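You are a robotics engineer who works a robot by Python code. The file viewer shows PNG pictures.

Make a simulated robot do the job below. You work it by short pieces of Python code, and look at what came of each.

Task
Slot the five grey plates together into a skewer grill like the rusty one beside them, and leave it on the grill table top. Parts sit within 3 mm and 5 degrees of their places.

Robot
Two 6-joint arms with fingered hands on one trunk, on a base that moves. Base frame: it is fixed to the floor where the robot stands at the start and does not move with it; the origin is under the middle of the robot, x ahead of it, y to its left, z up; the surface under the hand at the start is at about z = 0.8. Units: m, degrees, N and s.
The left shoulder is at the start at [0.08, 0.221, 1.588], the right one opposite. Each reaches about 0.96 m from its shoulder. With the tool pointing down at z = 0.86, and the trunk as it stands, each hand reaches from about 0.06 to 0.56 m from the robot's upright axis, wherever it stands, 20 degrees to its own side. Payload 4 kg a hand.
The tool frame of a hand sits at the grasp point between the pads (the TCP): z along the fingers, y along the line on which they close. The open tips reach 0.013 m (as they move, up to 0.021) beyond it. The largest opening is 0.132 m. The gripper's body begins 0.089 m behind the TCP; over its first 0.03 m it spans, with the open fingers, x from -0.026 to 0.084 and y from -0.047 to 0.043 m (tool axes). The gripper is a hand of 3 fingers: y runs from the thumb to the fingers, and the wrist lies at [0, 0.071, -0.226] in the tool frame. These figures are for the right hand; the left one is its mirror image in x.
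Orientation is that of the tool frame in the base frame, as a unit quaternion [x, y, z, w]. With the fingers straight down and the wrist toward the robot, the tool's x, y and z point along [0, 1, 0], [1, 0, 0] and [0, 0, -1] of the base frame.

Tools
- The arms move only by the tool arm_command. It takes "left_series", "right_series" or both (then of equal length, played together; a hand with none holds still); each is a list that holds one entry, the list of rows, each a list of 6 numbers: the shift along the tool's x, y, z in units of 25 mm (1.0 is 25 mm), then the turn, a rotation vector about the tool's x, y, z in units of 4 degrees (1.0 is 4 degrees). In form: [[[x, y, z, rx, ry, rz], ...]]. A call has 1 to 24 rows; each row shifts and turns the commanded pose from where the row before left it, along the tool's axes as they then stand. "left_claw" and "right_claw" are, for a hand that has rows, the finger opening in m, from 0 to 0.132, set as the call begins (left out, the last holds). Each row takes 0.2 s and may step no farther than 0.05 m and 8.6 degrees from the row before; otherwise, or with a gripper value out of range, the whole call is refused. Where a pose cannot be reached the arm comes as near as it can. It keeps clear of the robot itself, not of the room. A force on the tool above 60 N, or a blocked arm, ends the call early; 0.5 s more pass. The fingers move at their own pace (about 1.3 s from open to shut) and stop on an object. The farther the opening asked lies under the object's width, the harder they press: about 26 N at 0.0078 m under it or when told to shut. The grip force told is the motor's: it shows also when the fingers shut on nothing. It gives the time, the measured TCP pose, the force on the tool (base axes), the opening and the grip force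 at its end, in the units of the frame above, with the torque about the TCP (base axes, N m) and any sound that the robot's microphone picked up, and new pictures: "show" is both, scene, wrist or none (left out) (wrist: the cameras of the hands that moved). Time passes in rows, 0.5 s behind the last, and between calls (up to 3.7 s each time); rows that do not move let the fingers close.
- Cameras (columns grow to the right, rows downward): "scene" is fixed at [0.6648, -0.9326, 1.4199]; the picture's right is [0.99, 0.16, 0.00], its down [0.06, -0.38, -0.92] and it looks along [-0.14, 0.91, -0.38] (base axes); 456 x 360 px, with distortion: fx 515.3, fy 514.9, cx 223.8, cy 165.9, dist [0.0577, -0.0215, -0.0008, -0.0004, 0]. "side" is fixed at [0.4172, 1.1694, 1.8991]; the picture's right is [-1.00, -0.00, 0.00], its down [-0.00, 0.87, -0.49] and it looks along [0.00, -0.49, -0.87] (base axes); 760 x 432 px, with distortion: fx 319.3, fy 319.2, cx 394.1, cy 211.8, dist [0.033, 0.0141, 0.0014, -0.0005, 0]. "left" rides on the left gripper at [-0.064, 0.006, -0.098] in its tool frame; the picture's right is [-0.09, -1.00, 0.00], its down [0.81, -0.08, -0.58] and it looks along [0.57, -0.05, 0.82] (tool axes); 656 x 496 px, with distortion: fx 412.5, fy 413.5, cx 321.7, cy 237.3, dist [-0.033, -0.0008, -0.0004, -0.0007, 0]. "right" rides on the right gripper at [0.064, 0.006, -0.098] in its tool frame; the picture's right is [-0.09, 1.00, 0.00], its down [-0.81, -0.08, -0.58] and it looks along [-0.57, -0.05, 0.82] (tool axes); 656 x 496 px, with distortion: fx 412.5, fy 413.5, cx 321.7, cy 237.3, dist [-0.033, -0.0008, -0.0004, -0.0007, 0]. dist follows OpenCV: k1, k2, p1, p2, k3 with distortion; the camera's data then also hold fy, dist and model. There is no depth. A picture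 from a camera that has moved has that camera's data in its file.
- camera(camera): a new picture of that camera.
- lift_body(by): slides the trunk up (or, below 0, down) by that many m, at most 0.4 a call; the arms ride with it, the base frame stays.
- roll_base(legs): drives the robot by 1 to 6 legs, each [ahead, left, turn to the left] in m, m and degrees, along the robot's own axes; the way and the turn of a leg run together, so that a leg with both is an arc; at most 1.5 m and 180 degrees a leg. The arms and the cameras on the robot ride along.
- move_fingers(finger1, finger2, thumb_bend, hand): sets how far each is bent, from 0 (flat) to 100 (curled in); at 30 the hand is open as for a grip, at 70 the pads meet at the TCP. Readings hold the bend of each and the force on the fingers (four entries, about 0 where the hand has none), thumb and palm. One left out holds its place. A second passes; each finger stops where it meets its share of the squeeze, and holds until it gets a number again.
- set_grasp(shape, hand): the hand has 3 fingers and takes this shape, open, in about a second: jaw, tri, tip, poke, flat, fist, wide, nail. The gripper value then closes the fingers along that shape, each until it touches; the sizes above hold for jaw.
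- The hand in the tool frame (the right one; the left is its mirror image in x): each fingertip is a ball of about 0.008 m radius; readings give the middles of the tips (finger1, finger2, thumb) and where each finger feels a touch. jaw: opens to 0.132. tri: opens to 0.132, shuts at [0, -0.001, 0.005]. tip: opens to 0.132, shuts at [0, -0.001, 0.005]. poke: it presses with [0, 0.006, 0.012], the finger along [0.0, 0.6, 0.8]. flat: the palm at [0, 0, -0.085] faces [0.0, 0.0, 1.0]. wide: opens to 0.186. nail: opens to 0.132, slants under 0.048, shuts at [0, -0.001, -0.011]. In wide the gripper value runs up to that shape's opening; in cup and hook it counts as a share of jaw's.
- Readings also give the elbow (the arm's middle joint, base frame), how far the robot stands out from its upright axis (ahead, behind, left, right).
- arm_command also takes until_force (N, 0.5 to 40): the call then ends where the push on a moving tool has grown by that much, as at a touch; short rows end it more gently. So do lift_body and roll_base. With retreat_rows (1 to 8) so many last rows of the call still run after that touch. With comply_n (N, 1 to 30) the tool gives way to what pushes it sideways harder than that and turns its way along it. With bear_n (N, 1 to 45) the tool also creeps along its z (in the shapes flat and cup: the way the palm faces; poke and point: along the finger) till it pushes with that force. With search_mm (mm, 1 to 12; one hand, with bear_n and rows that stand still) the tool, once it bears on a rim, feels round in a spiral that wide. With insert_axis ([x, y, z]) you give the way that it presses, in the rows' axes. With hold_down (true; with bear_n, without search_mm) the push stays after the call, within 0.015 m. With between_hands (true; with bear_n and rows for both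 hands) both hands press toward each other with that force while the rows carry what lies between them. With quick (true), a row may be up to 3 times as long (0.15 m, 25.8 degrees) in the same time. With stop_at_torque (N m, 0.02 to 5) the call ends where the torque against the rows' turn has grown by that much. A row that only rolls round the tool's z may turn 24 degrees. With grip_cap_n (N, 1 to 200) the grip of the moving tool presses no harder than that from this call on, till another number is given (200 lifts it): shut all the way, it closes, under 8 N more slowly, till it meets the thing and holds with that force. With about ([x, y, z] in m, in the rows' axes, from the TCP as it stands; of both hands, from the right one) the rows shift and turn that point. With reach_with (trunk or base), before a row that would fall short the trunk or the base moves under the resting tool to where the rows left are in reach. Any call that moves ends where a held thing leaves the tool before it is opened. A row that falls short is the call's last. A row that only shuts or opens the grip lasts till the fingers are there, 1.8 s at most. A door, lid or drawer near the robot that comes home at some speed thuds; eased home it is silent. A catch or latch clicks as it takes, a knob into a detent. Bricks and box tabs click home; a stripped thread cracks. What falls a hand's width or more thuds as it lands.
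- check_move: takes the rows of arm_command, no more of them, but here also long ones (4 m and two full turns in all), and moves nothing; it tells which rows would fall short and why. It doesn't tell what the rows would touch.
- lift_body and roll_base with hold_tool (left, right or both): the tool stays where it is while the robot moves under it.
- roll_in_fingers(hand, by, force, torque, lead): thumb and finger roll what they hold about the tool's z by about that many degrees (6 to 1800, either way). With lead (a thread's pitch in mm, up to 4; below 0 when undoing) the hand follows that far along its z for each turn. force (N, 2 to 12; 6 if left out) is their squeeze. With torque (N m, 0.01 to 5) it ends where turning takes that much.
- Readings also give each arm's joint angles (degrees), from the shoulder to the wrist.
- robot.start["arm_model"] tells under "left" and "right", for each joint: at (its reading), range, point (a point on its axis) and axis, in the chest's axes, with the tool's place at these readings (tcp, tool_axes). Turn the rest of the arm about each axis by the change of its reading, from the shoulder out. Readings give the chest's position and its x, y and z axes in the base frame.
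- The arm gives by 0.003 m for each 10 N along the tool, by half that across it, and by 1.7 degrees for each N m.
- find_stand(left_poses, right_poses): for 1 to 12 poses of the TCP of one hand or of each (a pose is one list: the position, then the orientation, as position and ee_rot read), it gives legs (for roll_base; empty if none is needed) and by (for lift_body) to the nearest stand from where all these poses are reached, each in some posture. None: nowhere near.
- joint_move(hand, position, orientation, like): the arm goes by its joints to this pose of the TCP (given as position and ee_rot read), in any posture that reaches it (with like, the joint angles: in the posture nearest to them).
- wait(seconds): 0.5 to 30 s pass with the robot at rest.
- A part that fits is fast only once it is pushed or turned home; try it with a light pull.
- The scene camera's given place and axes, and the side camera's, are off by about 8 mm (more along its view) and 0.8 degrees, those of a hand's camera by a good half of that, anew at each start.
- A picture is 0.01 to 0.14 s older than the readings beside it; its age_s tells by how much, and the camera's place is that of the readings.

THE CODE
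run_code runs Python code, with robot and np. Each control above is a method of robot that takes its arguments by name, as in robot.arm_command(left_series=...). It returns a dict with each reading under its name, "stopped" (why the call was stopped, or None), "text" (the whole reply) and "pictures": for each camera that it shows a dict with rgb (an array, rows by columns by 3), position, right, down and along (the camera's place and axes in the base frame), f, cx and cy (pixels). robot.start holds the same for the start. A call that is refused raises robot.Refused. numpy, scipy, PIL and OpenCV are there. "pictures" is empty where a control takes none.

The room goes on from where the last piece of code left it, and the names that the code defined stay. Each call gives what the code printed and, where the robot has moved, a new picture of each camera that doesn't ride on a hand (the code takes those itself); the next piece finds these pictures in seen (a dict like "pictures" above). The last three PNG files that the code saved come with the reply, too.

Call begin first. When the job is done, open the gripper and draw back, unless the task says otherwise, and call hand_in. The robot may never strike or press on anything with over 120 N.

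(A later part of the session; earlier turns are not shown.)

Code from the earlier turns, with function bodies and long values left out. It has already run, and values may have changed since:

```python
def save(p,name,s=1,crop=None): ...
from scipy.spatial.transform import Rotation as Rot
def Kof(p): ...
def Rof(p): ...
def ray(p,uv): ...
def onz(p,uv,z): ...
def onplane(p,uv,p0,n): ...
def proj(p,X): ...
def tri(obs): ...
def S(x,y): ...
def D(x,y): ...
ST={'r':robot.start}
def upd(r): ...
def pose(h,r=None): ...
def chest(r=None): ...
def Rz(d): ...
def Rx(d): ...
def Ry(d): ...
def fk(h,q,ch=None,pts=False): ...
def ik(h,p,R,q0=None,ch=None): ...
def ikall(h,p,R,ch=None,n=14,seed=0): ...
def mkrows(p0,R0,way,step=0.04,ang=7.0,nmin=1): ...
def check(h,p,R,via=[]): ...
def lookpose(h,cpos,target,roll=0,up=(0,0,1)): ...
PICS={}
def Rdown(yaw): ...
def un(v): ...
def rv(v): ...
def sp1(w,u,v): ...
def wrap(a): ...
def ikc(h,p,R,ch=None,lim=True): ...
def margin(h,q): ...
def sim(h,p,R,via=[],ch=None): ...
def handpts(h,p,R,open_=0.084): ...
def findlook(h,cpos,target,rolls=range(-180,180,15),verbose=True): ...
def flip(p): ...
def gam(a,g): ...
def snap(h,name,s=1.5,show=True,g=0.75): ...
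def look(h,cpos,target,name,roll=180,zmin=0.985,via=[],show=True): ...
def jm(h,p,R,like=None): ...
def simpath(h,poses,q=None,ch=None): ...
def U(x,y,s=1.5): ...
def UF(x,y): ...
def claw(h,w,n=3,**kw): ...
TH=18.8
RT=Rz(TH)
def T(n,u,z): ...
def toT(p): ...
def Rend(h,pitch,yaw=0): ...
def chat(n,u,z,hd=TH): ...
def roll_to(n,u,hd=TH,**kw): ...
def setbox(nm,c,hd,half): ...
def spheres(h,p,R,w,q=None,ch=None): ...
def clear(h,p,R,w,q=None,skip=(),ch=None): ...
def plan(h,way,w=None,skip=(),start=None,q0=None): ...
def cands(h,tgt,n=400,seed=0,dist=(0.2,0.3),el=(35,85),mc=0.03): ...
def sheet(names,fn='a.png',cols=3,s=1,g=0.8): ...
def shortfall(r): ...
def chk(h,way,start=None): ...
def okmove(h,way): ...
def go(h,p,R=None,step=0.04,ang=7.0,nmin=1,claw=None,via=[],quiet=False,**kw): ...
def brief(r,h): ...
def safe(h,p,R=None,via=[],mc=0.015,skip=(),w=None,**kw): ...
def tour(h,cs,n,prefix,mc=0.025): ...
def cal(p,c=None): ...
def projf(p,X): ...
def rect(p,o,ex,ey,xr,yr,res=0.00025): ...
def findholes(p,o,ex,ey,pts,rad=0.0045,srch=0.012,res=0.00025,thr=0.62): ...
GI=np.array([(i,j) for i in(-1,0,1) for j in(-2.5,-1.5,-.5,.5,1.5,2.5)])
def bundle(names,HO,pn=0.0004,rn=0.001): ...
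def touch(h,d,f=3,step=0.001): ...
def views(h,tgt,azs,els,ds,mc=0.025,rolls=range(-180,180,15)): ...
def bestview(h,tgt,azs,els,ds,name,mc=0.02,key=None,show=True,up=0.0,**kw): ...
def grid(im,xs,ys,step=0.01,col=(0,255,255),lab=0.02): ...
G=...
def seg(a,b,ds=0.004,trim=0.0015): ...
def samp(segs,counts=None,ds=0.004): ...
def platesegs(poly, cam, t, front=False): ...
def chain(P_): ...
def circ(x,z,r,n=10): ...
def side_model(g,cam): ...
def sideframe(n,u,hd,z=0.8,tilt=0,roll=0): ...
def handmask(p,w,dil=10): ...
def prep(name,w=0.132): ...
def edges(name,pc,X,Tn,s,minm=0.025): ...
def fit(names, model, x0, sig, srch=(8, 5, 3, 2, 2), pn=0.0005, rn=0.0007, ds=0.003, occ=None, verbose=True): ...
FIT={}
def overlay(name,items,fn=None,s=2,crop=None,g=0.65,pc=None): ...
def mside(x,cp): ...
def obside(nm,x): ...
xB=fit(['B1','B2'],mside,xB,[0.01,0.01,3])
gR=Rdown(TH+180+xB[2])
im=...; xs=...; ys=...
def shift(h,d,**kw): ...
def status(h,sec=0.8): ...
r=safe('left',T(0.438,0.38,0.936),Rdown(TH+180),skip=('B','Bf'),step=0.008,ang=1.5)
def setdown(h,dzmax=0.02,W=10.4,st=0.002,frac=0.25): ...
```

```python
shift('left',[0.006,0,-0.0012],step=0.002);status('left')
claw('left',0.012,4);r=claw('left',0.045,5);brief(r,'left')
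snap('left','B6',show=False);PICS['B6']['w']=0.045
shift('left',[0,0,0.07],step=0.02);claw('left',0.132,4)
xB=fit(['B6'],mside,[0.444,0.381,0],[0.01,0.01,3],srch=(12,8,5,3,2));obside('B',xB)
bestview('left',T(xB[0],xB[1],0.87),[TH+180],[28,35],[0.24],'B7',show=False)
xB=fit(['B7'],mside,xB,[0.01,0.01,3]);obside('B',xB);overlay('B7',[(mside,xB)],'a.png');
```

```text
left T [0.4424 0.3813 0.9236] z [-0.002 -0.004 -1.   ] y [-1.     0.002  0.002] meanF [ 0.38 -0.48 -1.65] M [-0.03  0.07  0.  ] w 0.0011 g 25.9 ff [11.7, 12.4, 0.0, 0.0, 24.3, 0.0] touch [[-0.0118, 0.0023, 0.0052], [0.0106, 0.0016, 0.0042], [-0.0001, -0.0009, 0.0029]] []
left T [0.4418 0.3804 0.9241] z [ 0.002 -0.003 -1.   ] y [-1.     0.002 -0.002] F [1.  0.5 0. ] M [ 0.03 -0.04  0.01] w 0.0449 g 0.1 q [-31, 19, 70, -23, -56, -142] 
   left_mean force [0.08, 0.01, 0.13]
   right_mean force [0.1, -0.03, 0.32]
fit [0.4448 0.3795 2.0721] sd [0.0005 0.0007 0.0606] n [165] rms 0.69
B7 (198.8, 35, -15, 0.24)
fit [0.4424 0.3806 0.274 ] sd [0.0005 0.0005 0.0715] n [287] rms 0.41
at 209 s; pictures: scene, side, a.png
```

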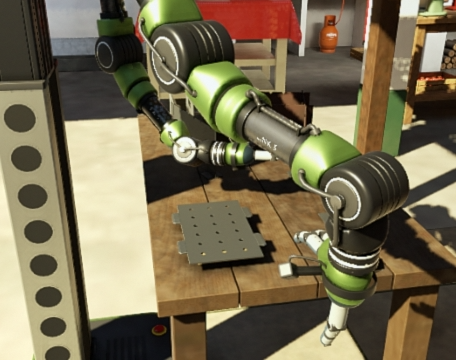

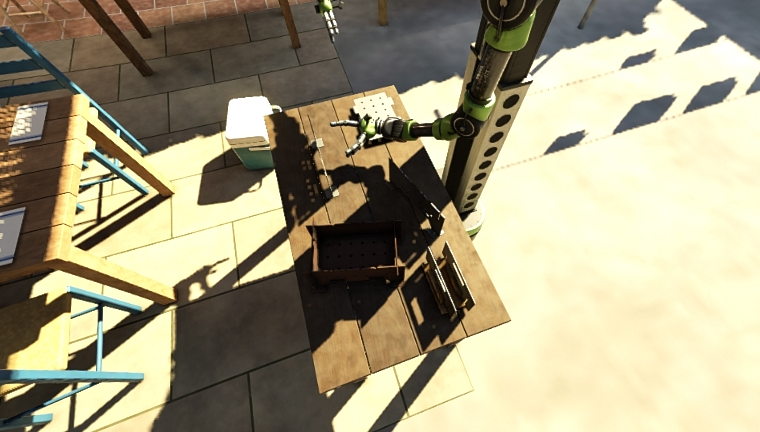

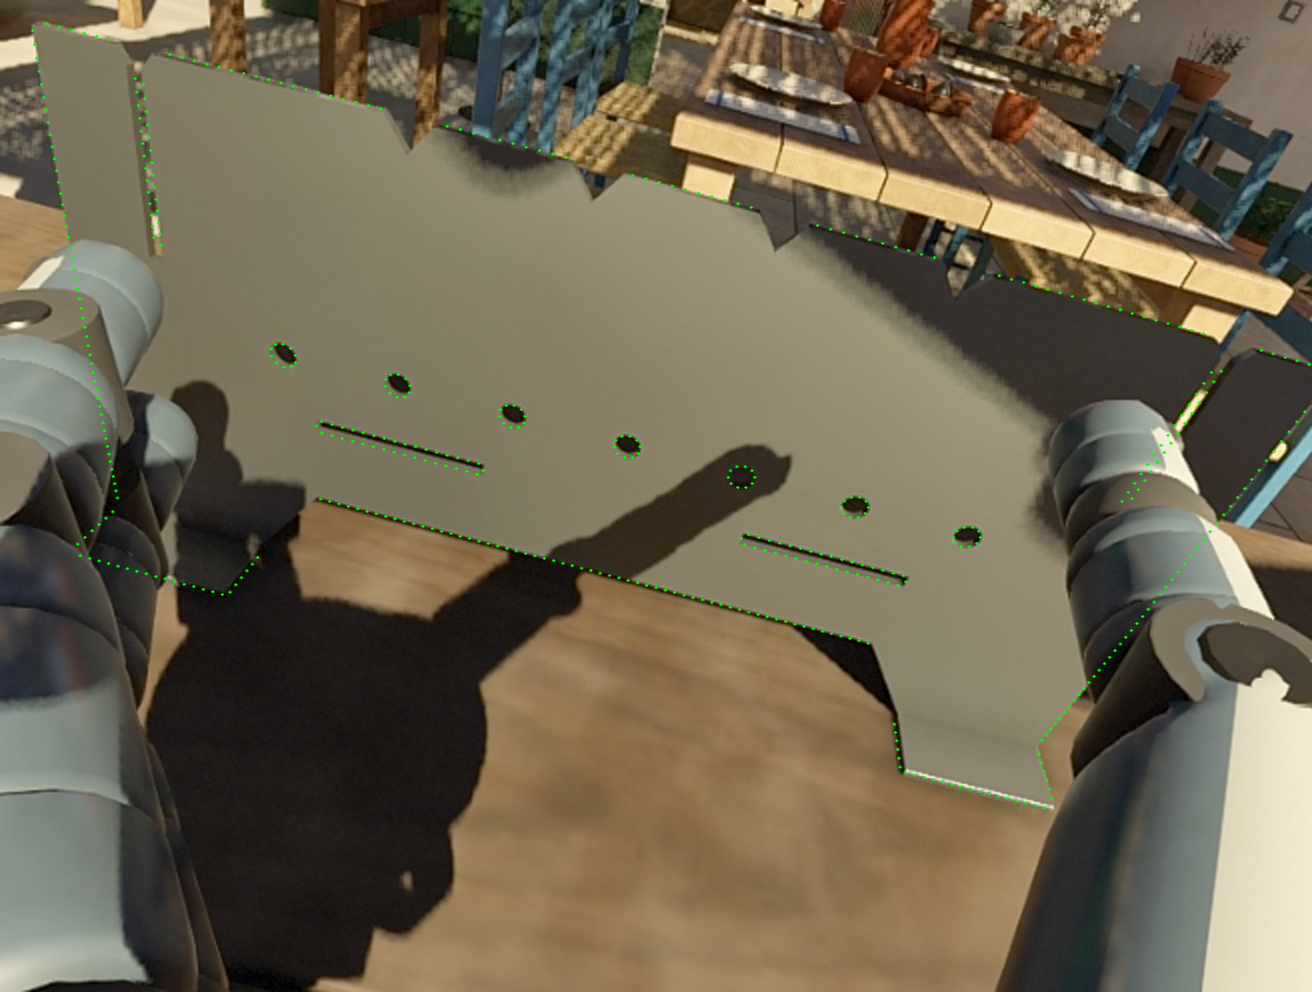

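```python
bestview('left',T(xB[0],xB[1]+0.03,0.86),[TH+170,TH+180,TH+190],[12,18,24],[0.17,0.19],'B8',show=False,mc=0.018,key=lambda v:v[3][1]+0.3*min(abs(v[3][2]),180-abs(v[3][2]))+0.1*np.degrees(Rot.from_matrix(v[1]@pose('left')[1].T).magnitude()))
bestview('left',T(xB[0],xB[1]-0.05,0.865),[TH+150,TH+160],[22,28],[0.2],'B9',show=False,mc=0.018)
nm=[n for n in['B7','B8','B9'] if n in PICS]
keys=['L','H','hz','hs','sx','sl','sz','sh','vx','vw','az','fx','fw']
def mgeo(x,cp):
    g=dict(G);g.update(zip(keys,x[3:]));o,B=sideframe(*x[:3]);return o,B,side_model(g,(cp-o)@B)
x=fit(nm,mgeo,np.r_[xB,[G[k] for k in keys]],np.r_[0.005,0.005,2,[0.002]*len(keys)],srch=(5,3,2,1.5,1.5));print(dict(zip(keys,x[3:].round(5))))
o,B=sideframe(*x[:3])
sheet([grid(*(lambda r:(gam(r[0],0.6),r[1],r[2]))(rect(FIT[n],o-B[:,1]*0.0015,B[:,0],B[:,2],(-0.11,0.11),(0.025,0.088),0.00016)),0.005,lab=0.01) for n in nm],'b.png',1,g=1)
overlay(nm[1],[(mgeo,x)],'a.png',s=1.5);
```

```text
B8 (188.8, 12, -180, 0.17)
B9 (178.8, 22, -180, 0.2)
fit [0.442  0.3813 0.2102 0.1597 0.15   0.0782 0.0332 0.0647 0.0505 0.058  0.0024 0.1355 0.0025 0.03   0.1114 0.0224] sd [0.0005 0.0003 0.0427 0.0003 0.0003 0.0002 0.0001 0.0002 0.0003 0.0002 0.0001 0.0003 0.0002 0.0002 0.0002 0.0003] n [315, 215, 299] rms 0.4
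{'L': np.float64(0.15972), 'H': np.float64(0.15002), 'hz': np.float64(0.07816), 'hs': np.float64(0.03323), 'sx': np.float64(0.06474), 'sl': np.float64(0.05055), 'sz': np.float64(0.05801), 'sh': np.float64(0.00241), 'vx': np.float64(0.1355), 'vw': np.float64(0.00249), 'az': np.float64(0.03002), 'fx': np.float64(0.11144), 'fw': np.float64(0.02245)}
at 219 s; pictures: scene, side, b.png, a.png
```

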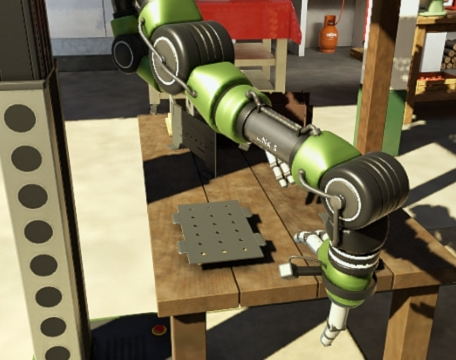

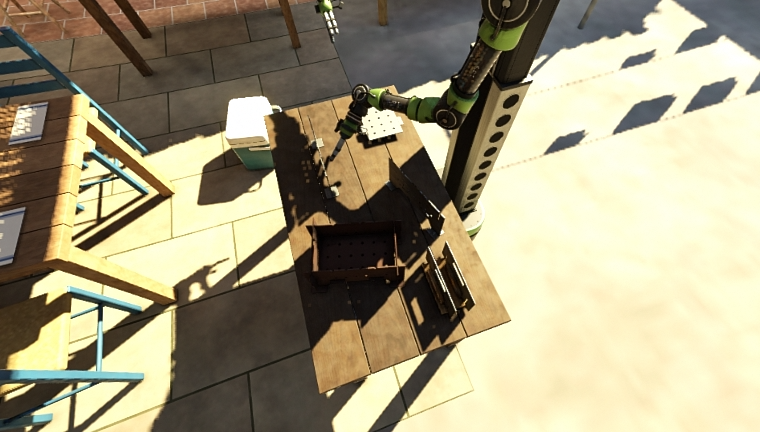

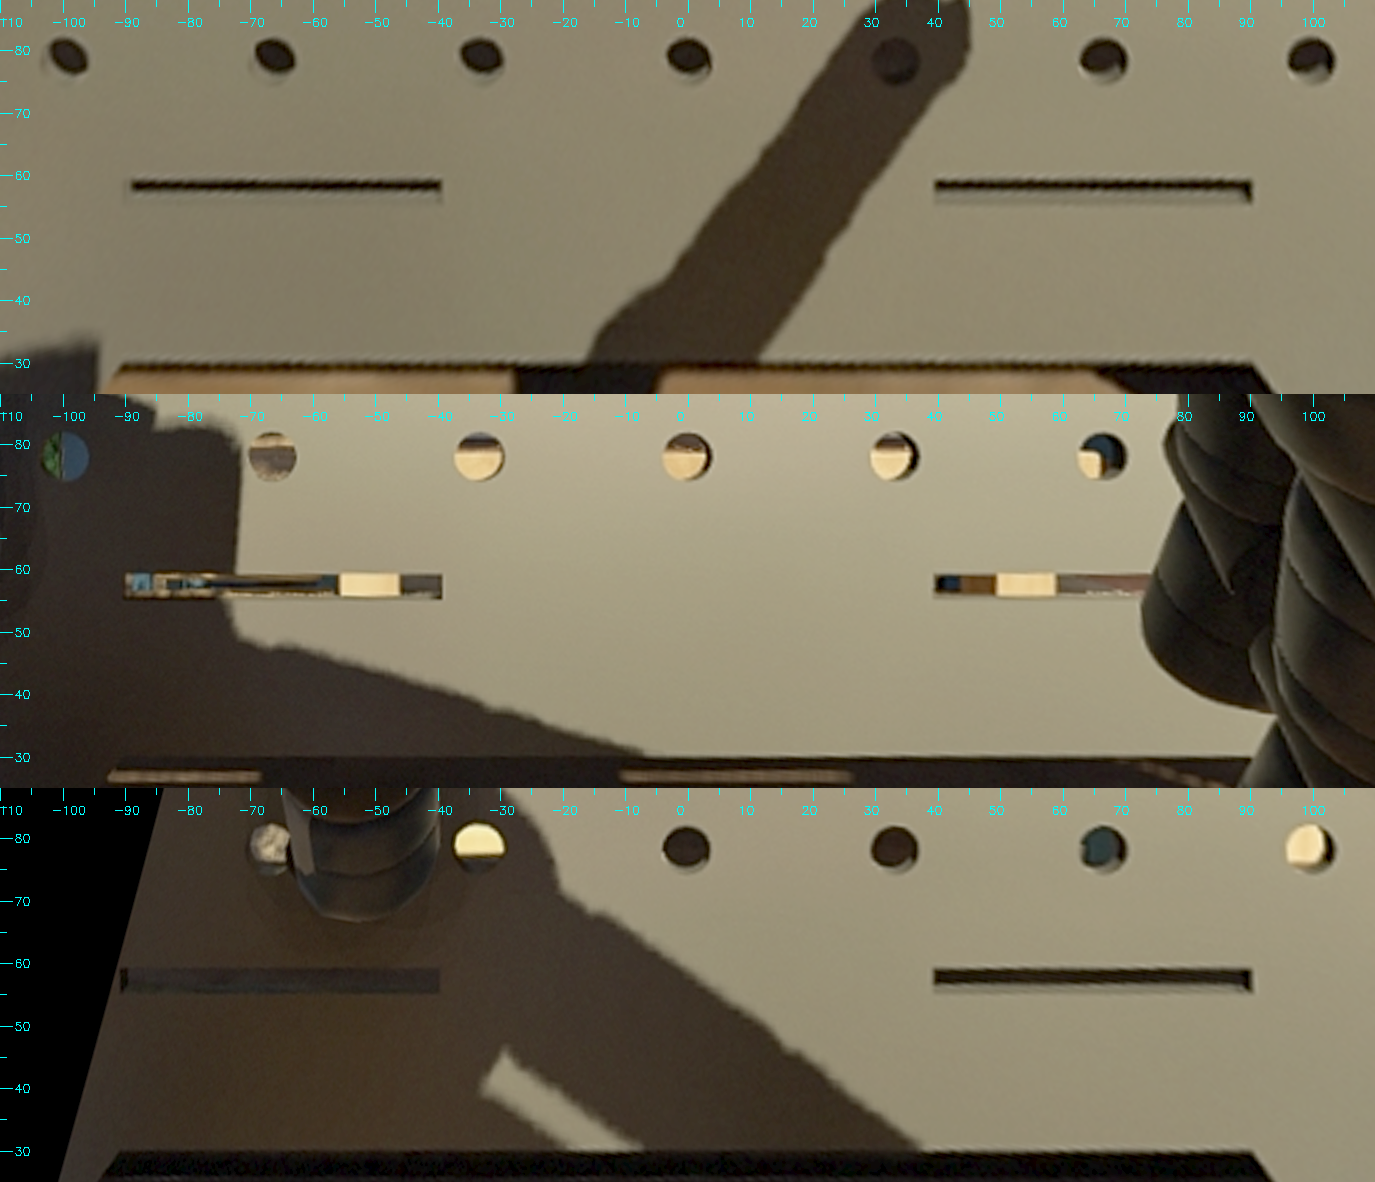

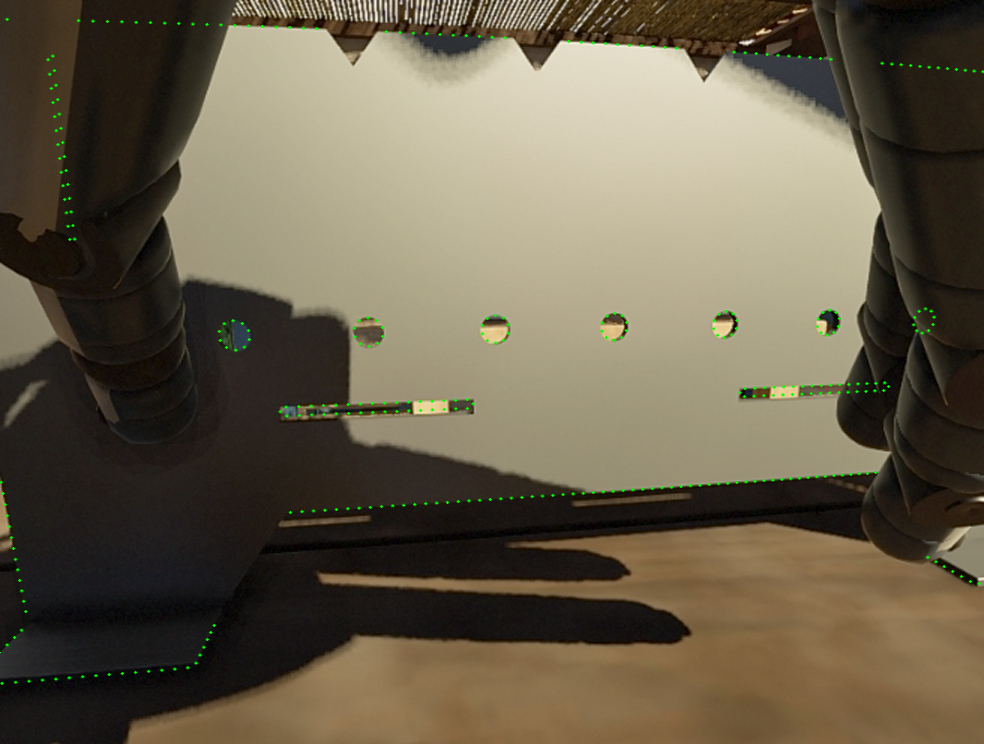

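```python
G.update(L=0.1597,H=0.150,hz=0.078,hs=0.03325,hr=0.0039,sx=0.0648,sl=0.0508,sz=0.0573,sh=0.004,vx=0.1355,vw=0.004,fx=0.1114,fw=0.0225,az=0.030,ax=0.09)
_sm=side_model
def side_model(g,cam):
    S_=_sm(g,cam);zb=g['sz']-g['sh']/2
    return [s for s in S_ if not(abs(s[0][2]-zb)<1e-9 and abs(s[1][2]-zb)<1e-9)]
xB=fit(['B7','B8','B9'],mside,x[:3],[0.01,0.01,3],srch=(3,2,1.5));obside('B',xB)
p,R=pose('left');safe('left',p+RT@[-0.02,0,0.13],quiet=True)
for f,t in[(60,30),(70,30),(75,30),(80,30),(85,30),(90,30),(100,30),(30,60),(30,70),(30,80),(30,90),(30,100)]:
    r=upd(robot.move_fingers(finger1=f,finger2=f,thumb_bend=t,hand='right'));print(r['right_bend'],r['right_fingertips'])
r=upd(robot.move_fingers(finger1=30,finger2=30,thumb_bend=30,hand='right'))
R2c=cal('R2');print([toT(onz(R2c,U(*uv),0.8)) for uv in[(436,477),(640,474)]])
```

```text
fit [0.442  0.3814 0.2143] sd [0.0003 0.0003 0.0423] n [275, 202, 270] rms 0.39
[60.0, 60.0, 30.0] [[0.0127, 0.0251, 0.0041], [-0.0116, 0.0253, 0.0045], [0.0003, -0.0755, 0.0032]]
[70.0, 70.0, 30.0] [[0.0118, 0.0076, 0.0051], [-0.0121, 0.0081, 0.005], [0.0003, -0.0755, 0.0032]]
[75.0, 75.0, 30.0] [[0.0123, -0.0012, -0.0012], [-0.0117, -0.0003, -0.0014], [0.0003, -0.0755, 0.0032]]
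[80.0, 80.0, 30.0] [[0.0121, -0.008, -0.0082], [-0.0124, -0.0073, -0.0082], [0.0003, -0.0755, 0.0032]]
[85.0, 85.0, 30.0] [[0.012, -0.0138, -0.015], [-0.0116, -0.0145, -0.0148], [0.0003, -0.0755, 0.0032]]
[90.0, 90.0, 30.0] [[0.0129, -0.0184, -0.0261], [-0.0123, -0.0185, -0.0258], [0.0003, -0.0755, 0.0032]]
[99.0, 99.0, 30.0] [[0.0128, -0.0229, -0.042], [-0.012, -0.0223, -0.0419], [0.0003, -0.0755, 0.0032]]
[66.0, 66.0, 60.0] [[0.012, 0.0197, -0.0041], [-0.0124, 0.0205, -0.0046], [-0.0007, -0.0258, 0.0049]]
[40.0, 38.0, 70.0] [[0.012, 0.0582, 0.0066], [-0.0121, 0.0597, 0.0065], [-0.0003, -0.0098, 0.0038]]
[30.0, 30.0, 80.0] [[0.0121, 0.0733, 0.0047], [-0.0129, 0.0735, 0.005], [0.0, 0.0051, -0.0034]]
[30.0, 30.0, 90.0] [[0.0121, 0.0733, 0.0047], [-0.0129, 0.0735, 0.005], [0.0003, 0.0172, -0.0129]]
[30.0, 30.0, 100.0] [[0.0121, 0.0733, 0.0047], [-0.0129, 0.0735, 0.005], [-0.0004, 0.0272, -0.0265]]
[array([0.0959, 0.0875, 0.8   ]), array([0.1959, 0.0902, 0.8   ])]
at 235 s; pictures: scene, side
```

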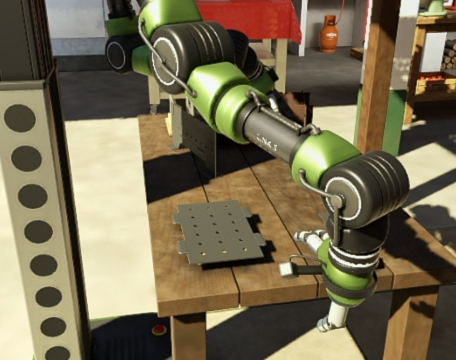

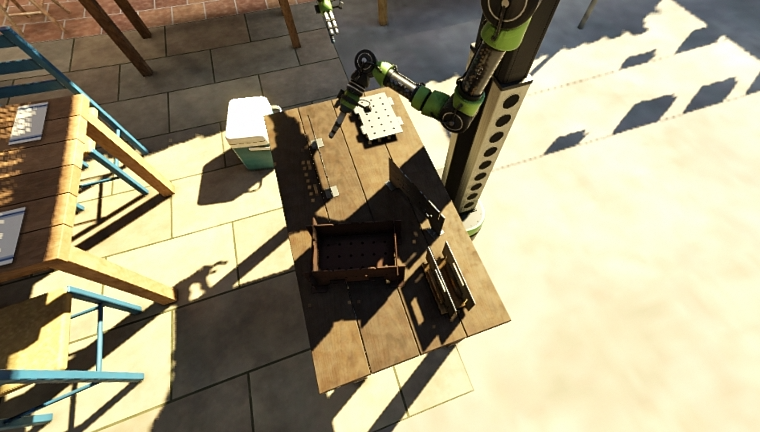

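```python
upd(robot.set_grasp(shape='jaw',hand='right'));claw('right',0.017,8)
gR=Rend('right',33)
safe('right',T(0.28,0.06,0.85),gR,via=[(T(0.28,-0.05,0.93),gR)],mc=0.01)
r=touch('right',[0,0,-0.024],f=2.5)
shift('right',[0,0,0.03])
snap('right','R5');
```

```text
right T [0.2788 0.0621 0.8496] z [-0.001  0.835 -0.55 ] y [0.    0.55  0.835] F [ 0.   0.6 -0.5] M [-0.    0.02 -0.02] w 0.0164 g 0.1 q [40, 15, 56, 13, -82, -133] 
   err [-1.8  1.6 -0.4] [-0.38 -0.08  0.04]
right T [0.2811 0.0629 0.8264] z [ 0.001  0.83  -0.558] y [0.002 0.558 0.83 ] F [-0.6  0.8  3.3] M [-0.09  0.04  0.  ] w 0.0163 g 0.1 q [40, 17, 48, 13, -77, -134] 
   left_mean force [0.0, -0.26, -0.07]
   right_mean force [-0.6, -0.25, 2.56]
   right_touch [None, None, [0.0001, -0.0558, -0.0363]]
   tips [[0.012, 0.016, 0.0042], [-0.0113, 0.016, 0.0056], [-0.0001, -0.0173, 0.0029]] [0.1, 0.1, 0.0, 0.1, 2.7, 0.0]
at 249 s; pictures: scene, side, R5.png
```

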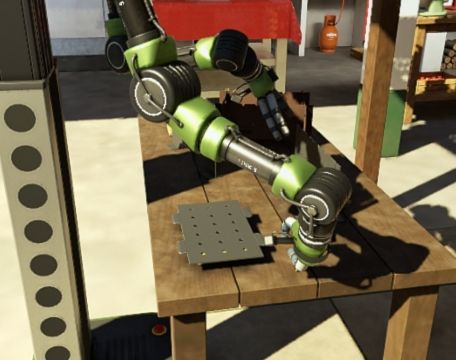

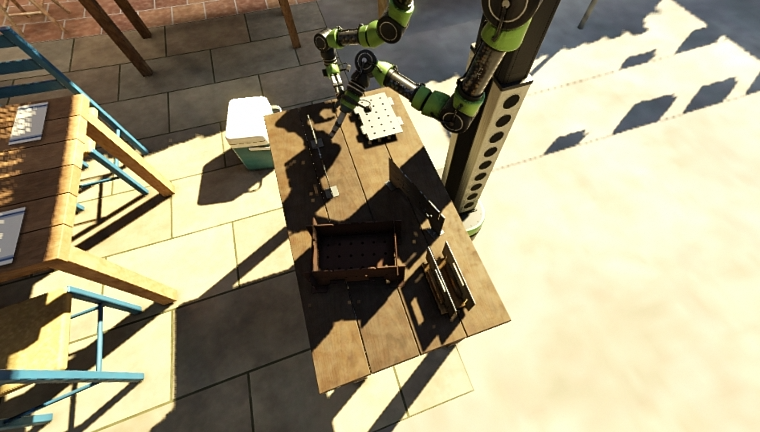

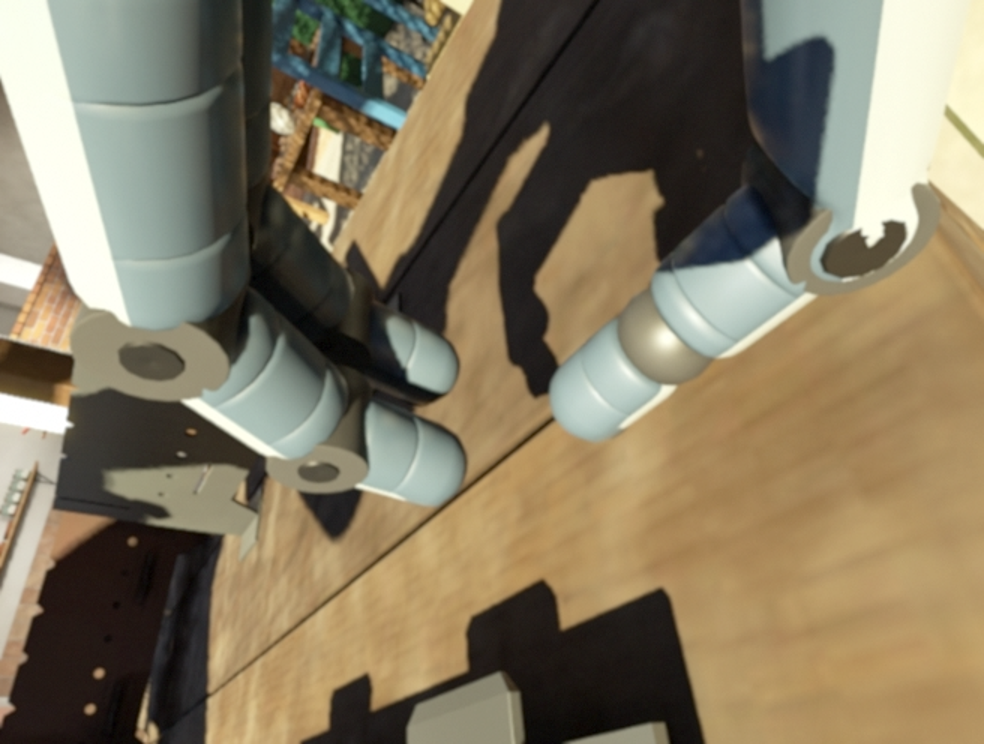

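```python
GB=dict(L=0.1304,W=0.0771,t=0.003,tx=0.0648,tl=0.0498,te=0.0895,tt=0.0942,hr=0.0048)
def base_model(cam,tabs=(1,1),g=GB):
    # local: x along -u, y along +n, z up, origin mid-thickness ; use platesegs with (x,y)->(x,z) swap
    L,W=g['L'],g['W'];a,b=g['tx']-g['tl']/2,g['tx']+g['tl']/2;o=[];f=[]
    o+=[((L,-W),(L,W)),((-L,W),(-L,-W))]
    for s,on in zip((-1,1),tabs):
        e=[((L,W),(b,W)),((a,W),(-a,W)),((-b,W),(-L,W))]
        if on:
            for x0,x1 in((b,a),(-a,-b)): e+=[((x0,W+0.001),(x0,g['te'])),((x1,g['te']),(x1,W+0.001))]
        o+=[((s*p[0],s*p[1]),(s*q[0],s*q[1])) for p,q in e]
    for i,j in GI: f+=circ(j*0.04,i*0.045,g['hr']*1.03,12)
    c=cam[[0,2,1]];S_=platesegs(o,c,g['t'])+platesegs(f,c,g['t'],True)
    S_=[((p[0],p[2],p[1]),(q[0],q[2],q[1])) for p,q in S_]
    for s,on in zip((-1,1),tabs):
        if on:
            for c0 in(-g['tx'],g['tx']): S_.append(((c0-0.020,s*g['tt'],0),(c0+0.020,s*g['tt'],0)))
    return S_
def baseframe(n,u,z,hd,rn=0,ru=0):
    # rn: turn about +n axis (deg, + lifts the +u end), ru: + lifts the far (+n) edge
    return T(n,u,z),RT@Rz(hd)@Rx(rn)@Ry(-ru)@np.array([[0,1,0],[-1,0,0],[0,0,1.]])
def mbase(x,cp):
    o,B=baseframe(*x);return o,B,base_model((cp-o)@B)
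xP=fit(['CL0','CL2','CL5','CL6','CR1','CR7'],mbase,[0.1441,0.1972,0.8289,0.09,0,0],[0.003,0.003,0.002,1,0.5,0.5],srch=(3,2,1.5))
def snapw(h,name,**kw):
    p=snap(h,name,**kw);p['w']=ST['r'][h+'_grip_width'];return p
gRr,gRl=Rend('right',32),Rend('left',32)
safe('right',T(0.109,0.035,0.85),gRr,via=[(T(0.27,0.02,0.9),gRr),(T(0.109,0.02,0.9),gRr)],mc=0.008)
claw('left',0.017,8)
print(plan('left',[(T(0.22,0.36,1.0),gRl),(T(0.179,0.36,0.93),gRl),(T(0.179,0.36,0.85),gRl)]))
```

```text
fit [ 0.1448  0.1967  0.8305  0.068  -0.1121 -0.0796] sd [0.0002 0.0002 0.0002 0.0222 0.032  0.0391] n [420, 488, 366, 343, 369, 263] rms 0.51
right T [0.1096 0.0316 0.8485] z [-0.001  0.848 -0.531] y [-0.002  0.531  0.848] F [-0.2  0.9  0.1] M [-0.    0.02 -0.01] w 0.017 g 0.1 q [62, 1, 73, 8, -90, -153] 
   err [ 1.7 -3.1 -1.5] [-0.02 -0.09  0.1 ]
(20.19240987962364, np.float64(5.099867280153873), (0.005226453542331588, 'A:16'), array([-27.4105, -12.7883,   0.    ,  86.702 ,  17.6545, -66.3891, -68.6436]))
at 256 s; pictures: scene, side
```

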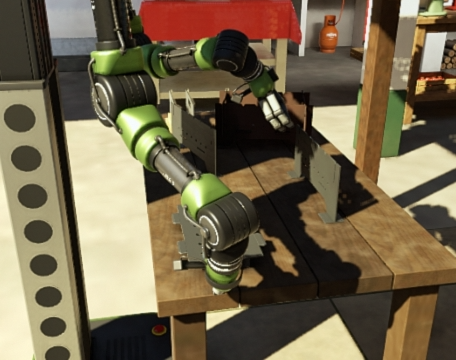

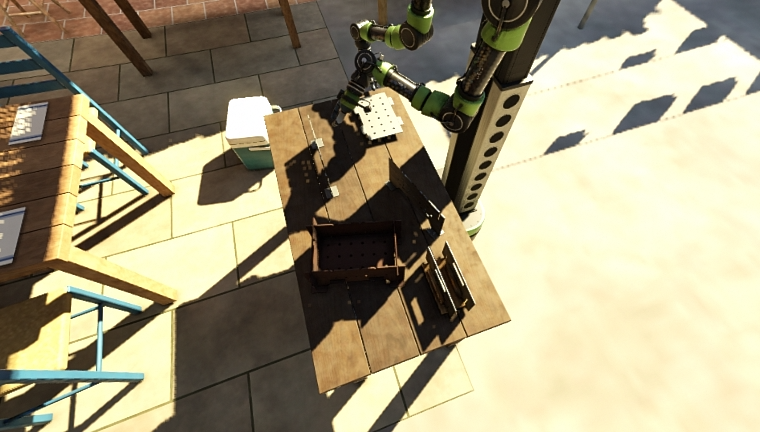

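```python
kb=['L','W','tx','tl','tt','hr']
def mbgeo(x,cp):
    g=dict(GB);g.update(zip(kb,x[6:]));o,B=baseframe(*x[:6]);return o,B,base_model((cp-o)@B,g=g)
x=fit(['CL0','CL1','CL2','CL4','CL5','CL6','CL7','CL8','TL0'],mbgeo,np.r_[0.1441,0.1972,0.8289,0.09,0,0,[GB[k] for k in kb]],np.r_[0.003,0.003,0.0003,1,0.05,0.05,[0.002]*6],srch=(3,2,1.5));print(dict(zip(kb,x[6:].round(5))))
overlay('CL6',[(mbgeo,x)],'a.png')
GB.update(zip(kb,x[6:]));xP=x[:6]
gl2=Rend('left',37)
print(plan('left',[(T(0.22,0.35,1.0),gl2),(T(0.179,0.342,0.93),gl2),(T(0.179,0.342,0.85),gl2)]))
```

```text
fit [ 0.1445  0.1969  0.8291  0.1005 -0.0104  0.0376  0.1311  0.0776  0.065   0.0501  0.0952  0.0046] sd [0.0002 0.0002 0.0002 0.0171 0.0199 0.0234 0.     0.     0.0001 0.0001 0.     0.    ] n [423, 437, 497, 377, 373, 336, 433, 437, 204] rms 0.36
{'L': np.float64(0.13105), 'W': np.float64(0.07756), 'tx': np.float64(0.06501), 'tl': np.float64(0.05007), 'tt': np.float64(0.09522), 'hr': np.float64(0.00462)}
(17.73306474745212, np.float64(5.103018391064879), (0.011682270423925544, 'base:8'), array([-33.4288, -10.9722,   0.    ,  87.4072,  11.7834, -69.523 , -60.0451]))
at 256 s; pictures: a.png
```

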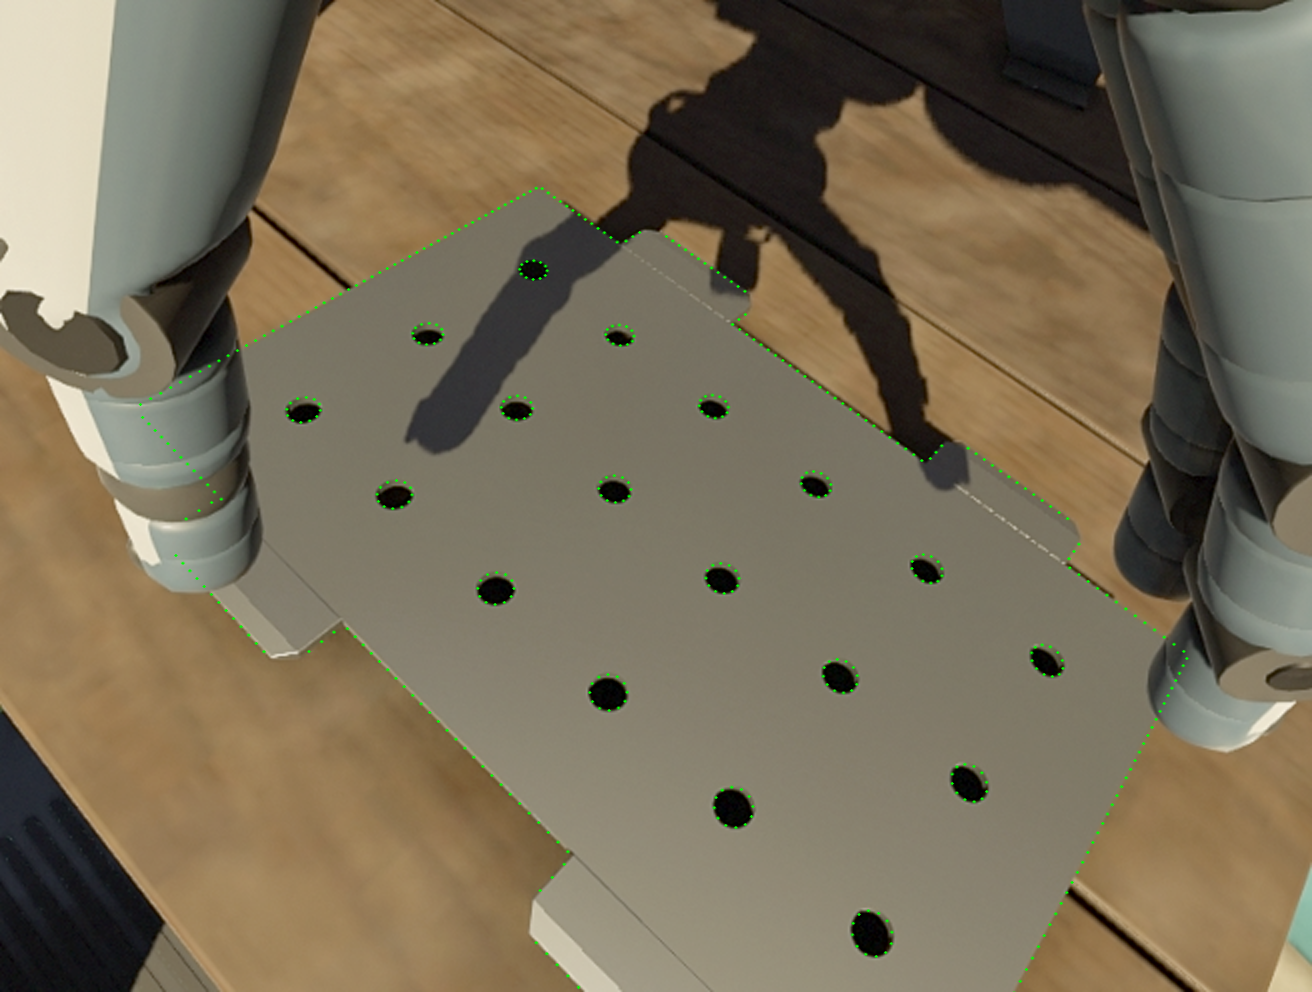

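```python
GB.update(L=0.131,W=0.0775,tx=0.065,tl=0.050,tt=0.0952,te=0.090)
safe('left',T(0.178,0.344,0.85),gl2,via=[(T(0.22,0.35,1.0),gl2),(T(0.178,0.344,0.93),gl2)],mc=0.008,step=0.02)
safe('right',T(0.1115,0.05,0.84),gRr,mc=0.002,step=0.01)
upd(robot.wait(seconds=0.5))
snapw('left','P1',show=False);snapw('right','P2',show=False)
xP=fit(['P1','P2'],mbase,xP,[0.003,0.003,0.0005,1,0.1,0.1],srch=(5,3,2,1.5))
overlay('P1',[(mbase,xP)],'a.png',g=0.5,s=1.7);overlay('P2',[(mbase,xP)],'b.png',g=0.5,s=1.7);
```

```text
left T [0.1775 0.3429 0.8513] z [ 0.004 -0.801 -0.598] y [ 0.    -0.598  0.801] F [1.1 0.2 0.6] M [-0.02  0.03  0.01] w 0.0166 g 0.0 q [-34, -12, 89, 12, -70, -59] 
   err [-0.1 -1.2  1.3] [-0.2  -0.21  0.19]
right T [0.112  0.0508 0.8407] z [-0.003  0.847 -0.532] y [-0.001  0.532  0.847] F [-0.8 -0.4 -0.4] M [-0.01 -0.03  0.  ] w 0.017 g 0.1 q [60, -1, 74, 9, -88, -152] 
   err [0.3 0.9 0.7] [-0.14 -0.    0.17]
fit [ 0.144   0.1972  0.8293  0.1596 -0.0172  0.06  ] sd [0.0004 0.0004 0.0003 0.0528 0.0389 0.0527] n [164, 218] rms 0.46
at 261 s; pictures: scene, side, a.png, b.png
```

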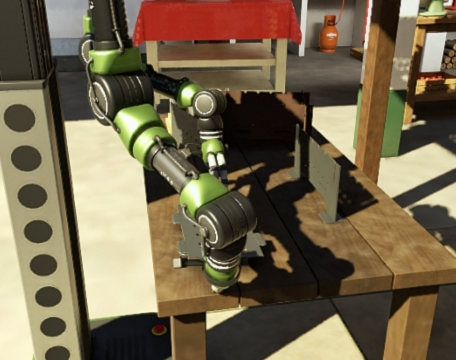

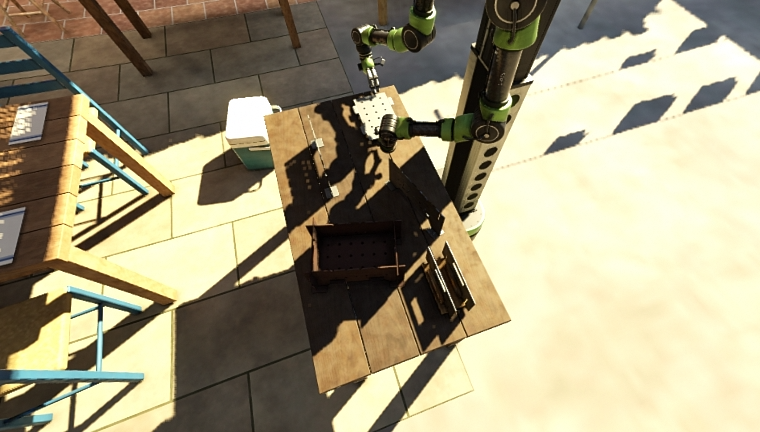

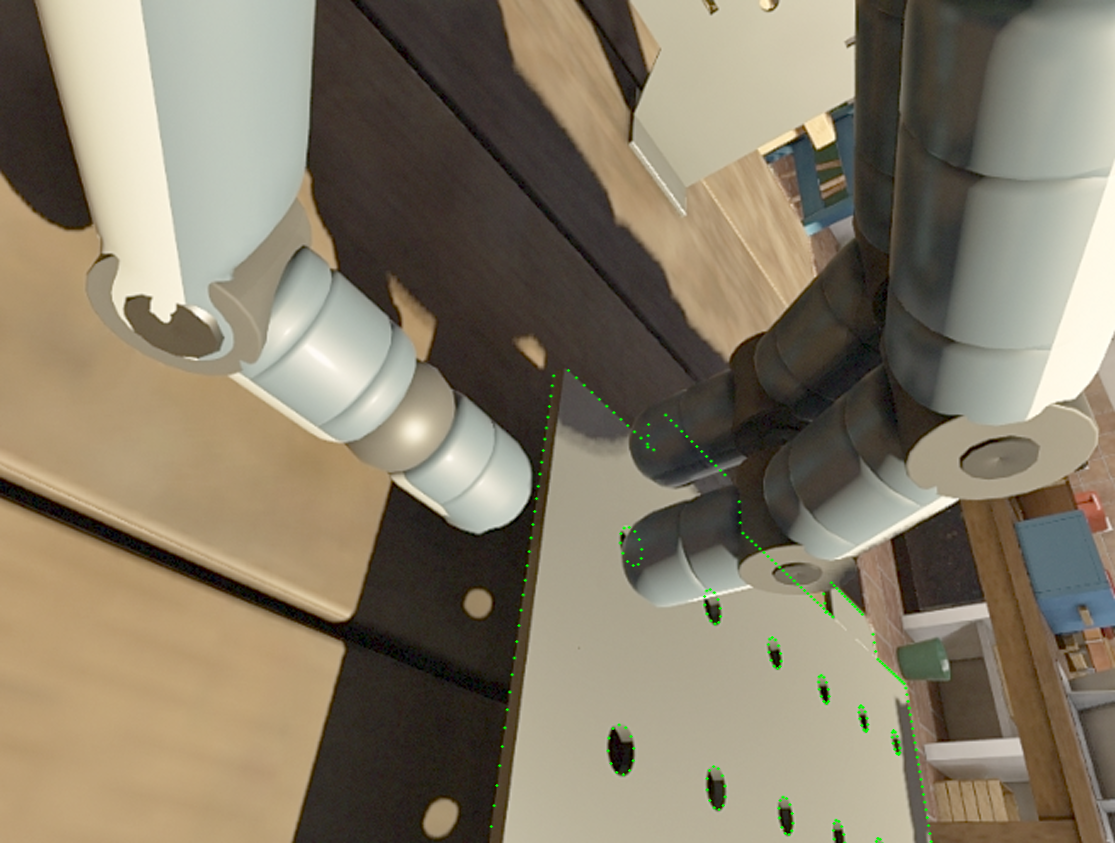

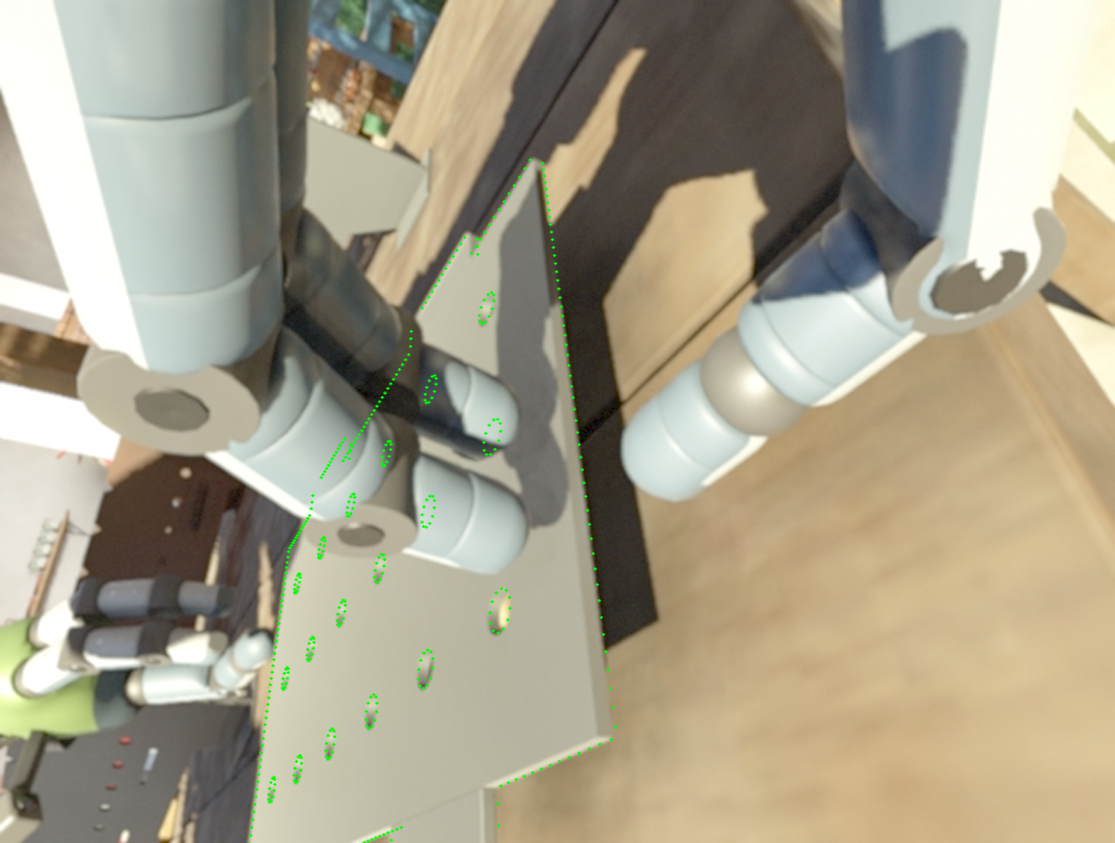

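```python
gl3=Rend('left',34)
go('right',T(0.111,0.052,0.8316),gRr,step=0.003,until_force=4)
go('right',T(0.111,0.081,0.8316),gRr,step=0.003,until_force=3)
go('left',T(0.177,0.338,0.8318),gl3,step=0.003,until_force=4)
go('left',T(0.177,0.313,0.8316),gRl,step=0.003,until_force=3)
status('left');status('right')
snapw('left','P3',show=False);snapw('right','P4',show=False)
xP=fit(['P3','P4'],mbase,xP,[0.003,0.003,0.0005,1,0.1,0.1],srch=(5,3,2,1.5))
overlay('P3',[(mbase,xP)],'a.png',g=0.5,s=1.5);overlay('P4',[(mbase,xP)],'b.png',g=0.5,s=1.5);
```

```text
right T [0.1098 0.0532 0.8316] z [ 0.001  0.852 -0.523] y [-0.002  0.523  0.852] F [-0.1  0.1 -0.9] M [ 0.03 -0.03  0.02] w 0.017 g 0.1 q [61, 0, 71, 9, -87, -152] 
   err [-1.5  0.8  0. ] [0.47 0.05 0.  ]
right T [0.1126 0.0821 0.8308] z [-0.002  0.848 -0.53 ] y [0.001 0.53  0.848] F [ 0.6 -0.1 -0.1] M [0.02 0.02 0.  ] w 0.017 g 0.1 q [58, -4, 76, 9, -87, -149] 
   err [ 1.1  1.5 -0.8] [-0.05  0.07  0.06]
left T [0.1769 0.3368 0.8315] z [-0.    -0.828 -0.561] y [-0.003 -0.561  0.828] F [-0.   0.5  0.4] M [-0.04 -0.03 -0.01] w 0.0166 g 0.1 q [-34, -10, 82, 15, -64, -62] 
   err [ 0.3 -1.2 -0.3] [ 0.18 -0.07 -0.11]
left T [0.1761 0.315  0.8308] z [ 0.002 -0.848 -0.53 ] y [-0.001 -0.53   0.848] F [ 0.2  0.3 -0.5] M [-0.01 -0.02  0.01] w 0.0166 g 0.0 q [-37, -8, 80, 16, -62, -60] 
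   err [-1.5  1.6 -0.8] [ 0.05 -0.07  0.06]
left T [0.1762 0.3149 0.8309] z [ 0.003 -0.848 -0.53 ] y [ 0.001 -0.53   0.848] meanF [ 0.27 -0.37 -0.09] M [-0.01 -0.01  0.02] w 0.0166 g 0.1 ff [0.0, 0.1, 0.1, 0.0, 0.0, 0.0] touch None []
right T [0.1127 0.0819 0.8308] z [-0.002  0.848 -0.53 ] y [0.001 0.53  0.848] meanF [ 0.31 -0.02  0.02] M [0.   0.01 0.02] w 0.017 g 0.0 ff [0.0, 0.0, 0.0, 0.0, 0.0, 0.0] touch None []
fit [ 0.1439  0.1977  0.8289  0.106  -0.0131  0.0419] sd [0.0004 0.0004 0.0003 0.0472 0.035  0.0449] n [168, 219] rms 0.48
at 271 s; pictures: scene, side, a.png, b.png
```

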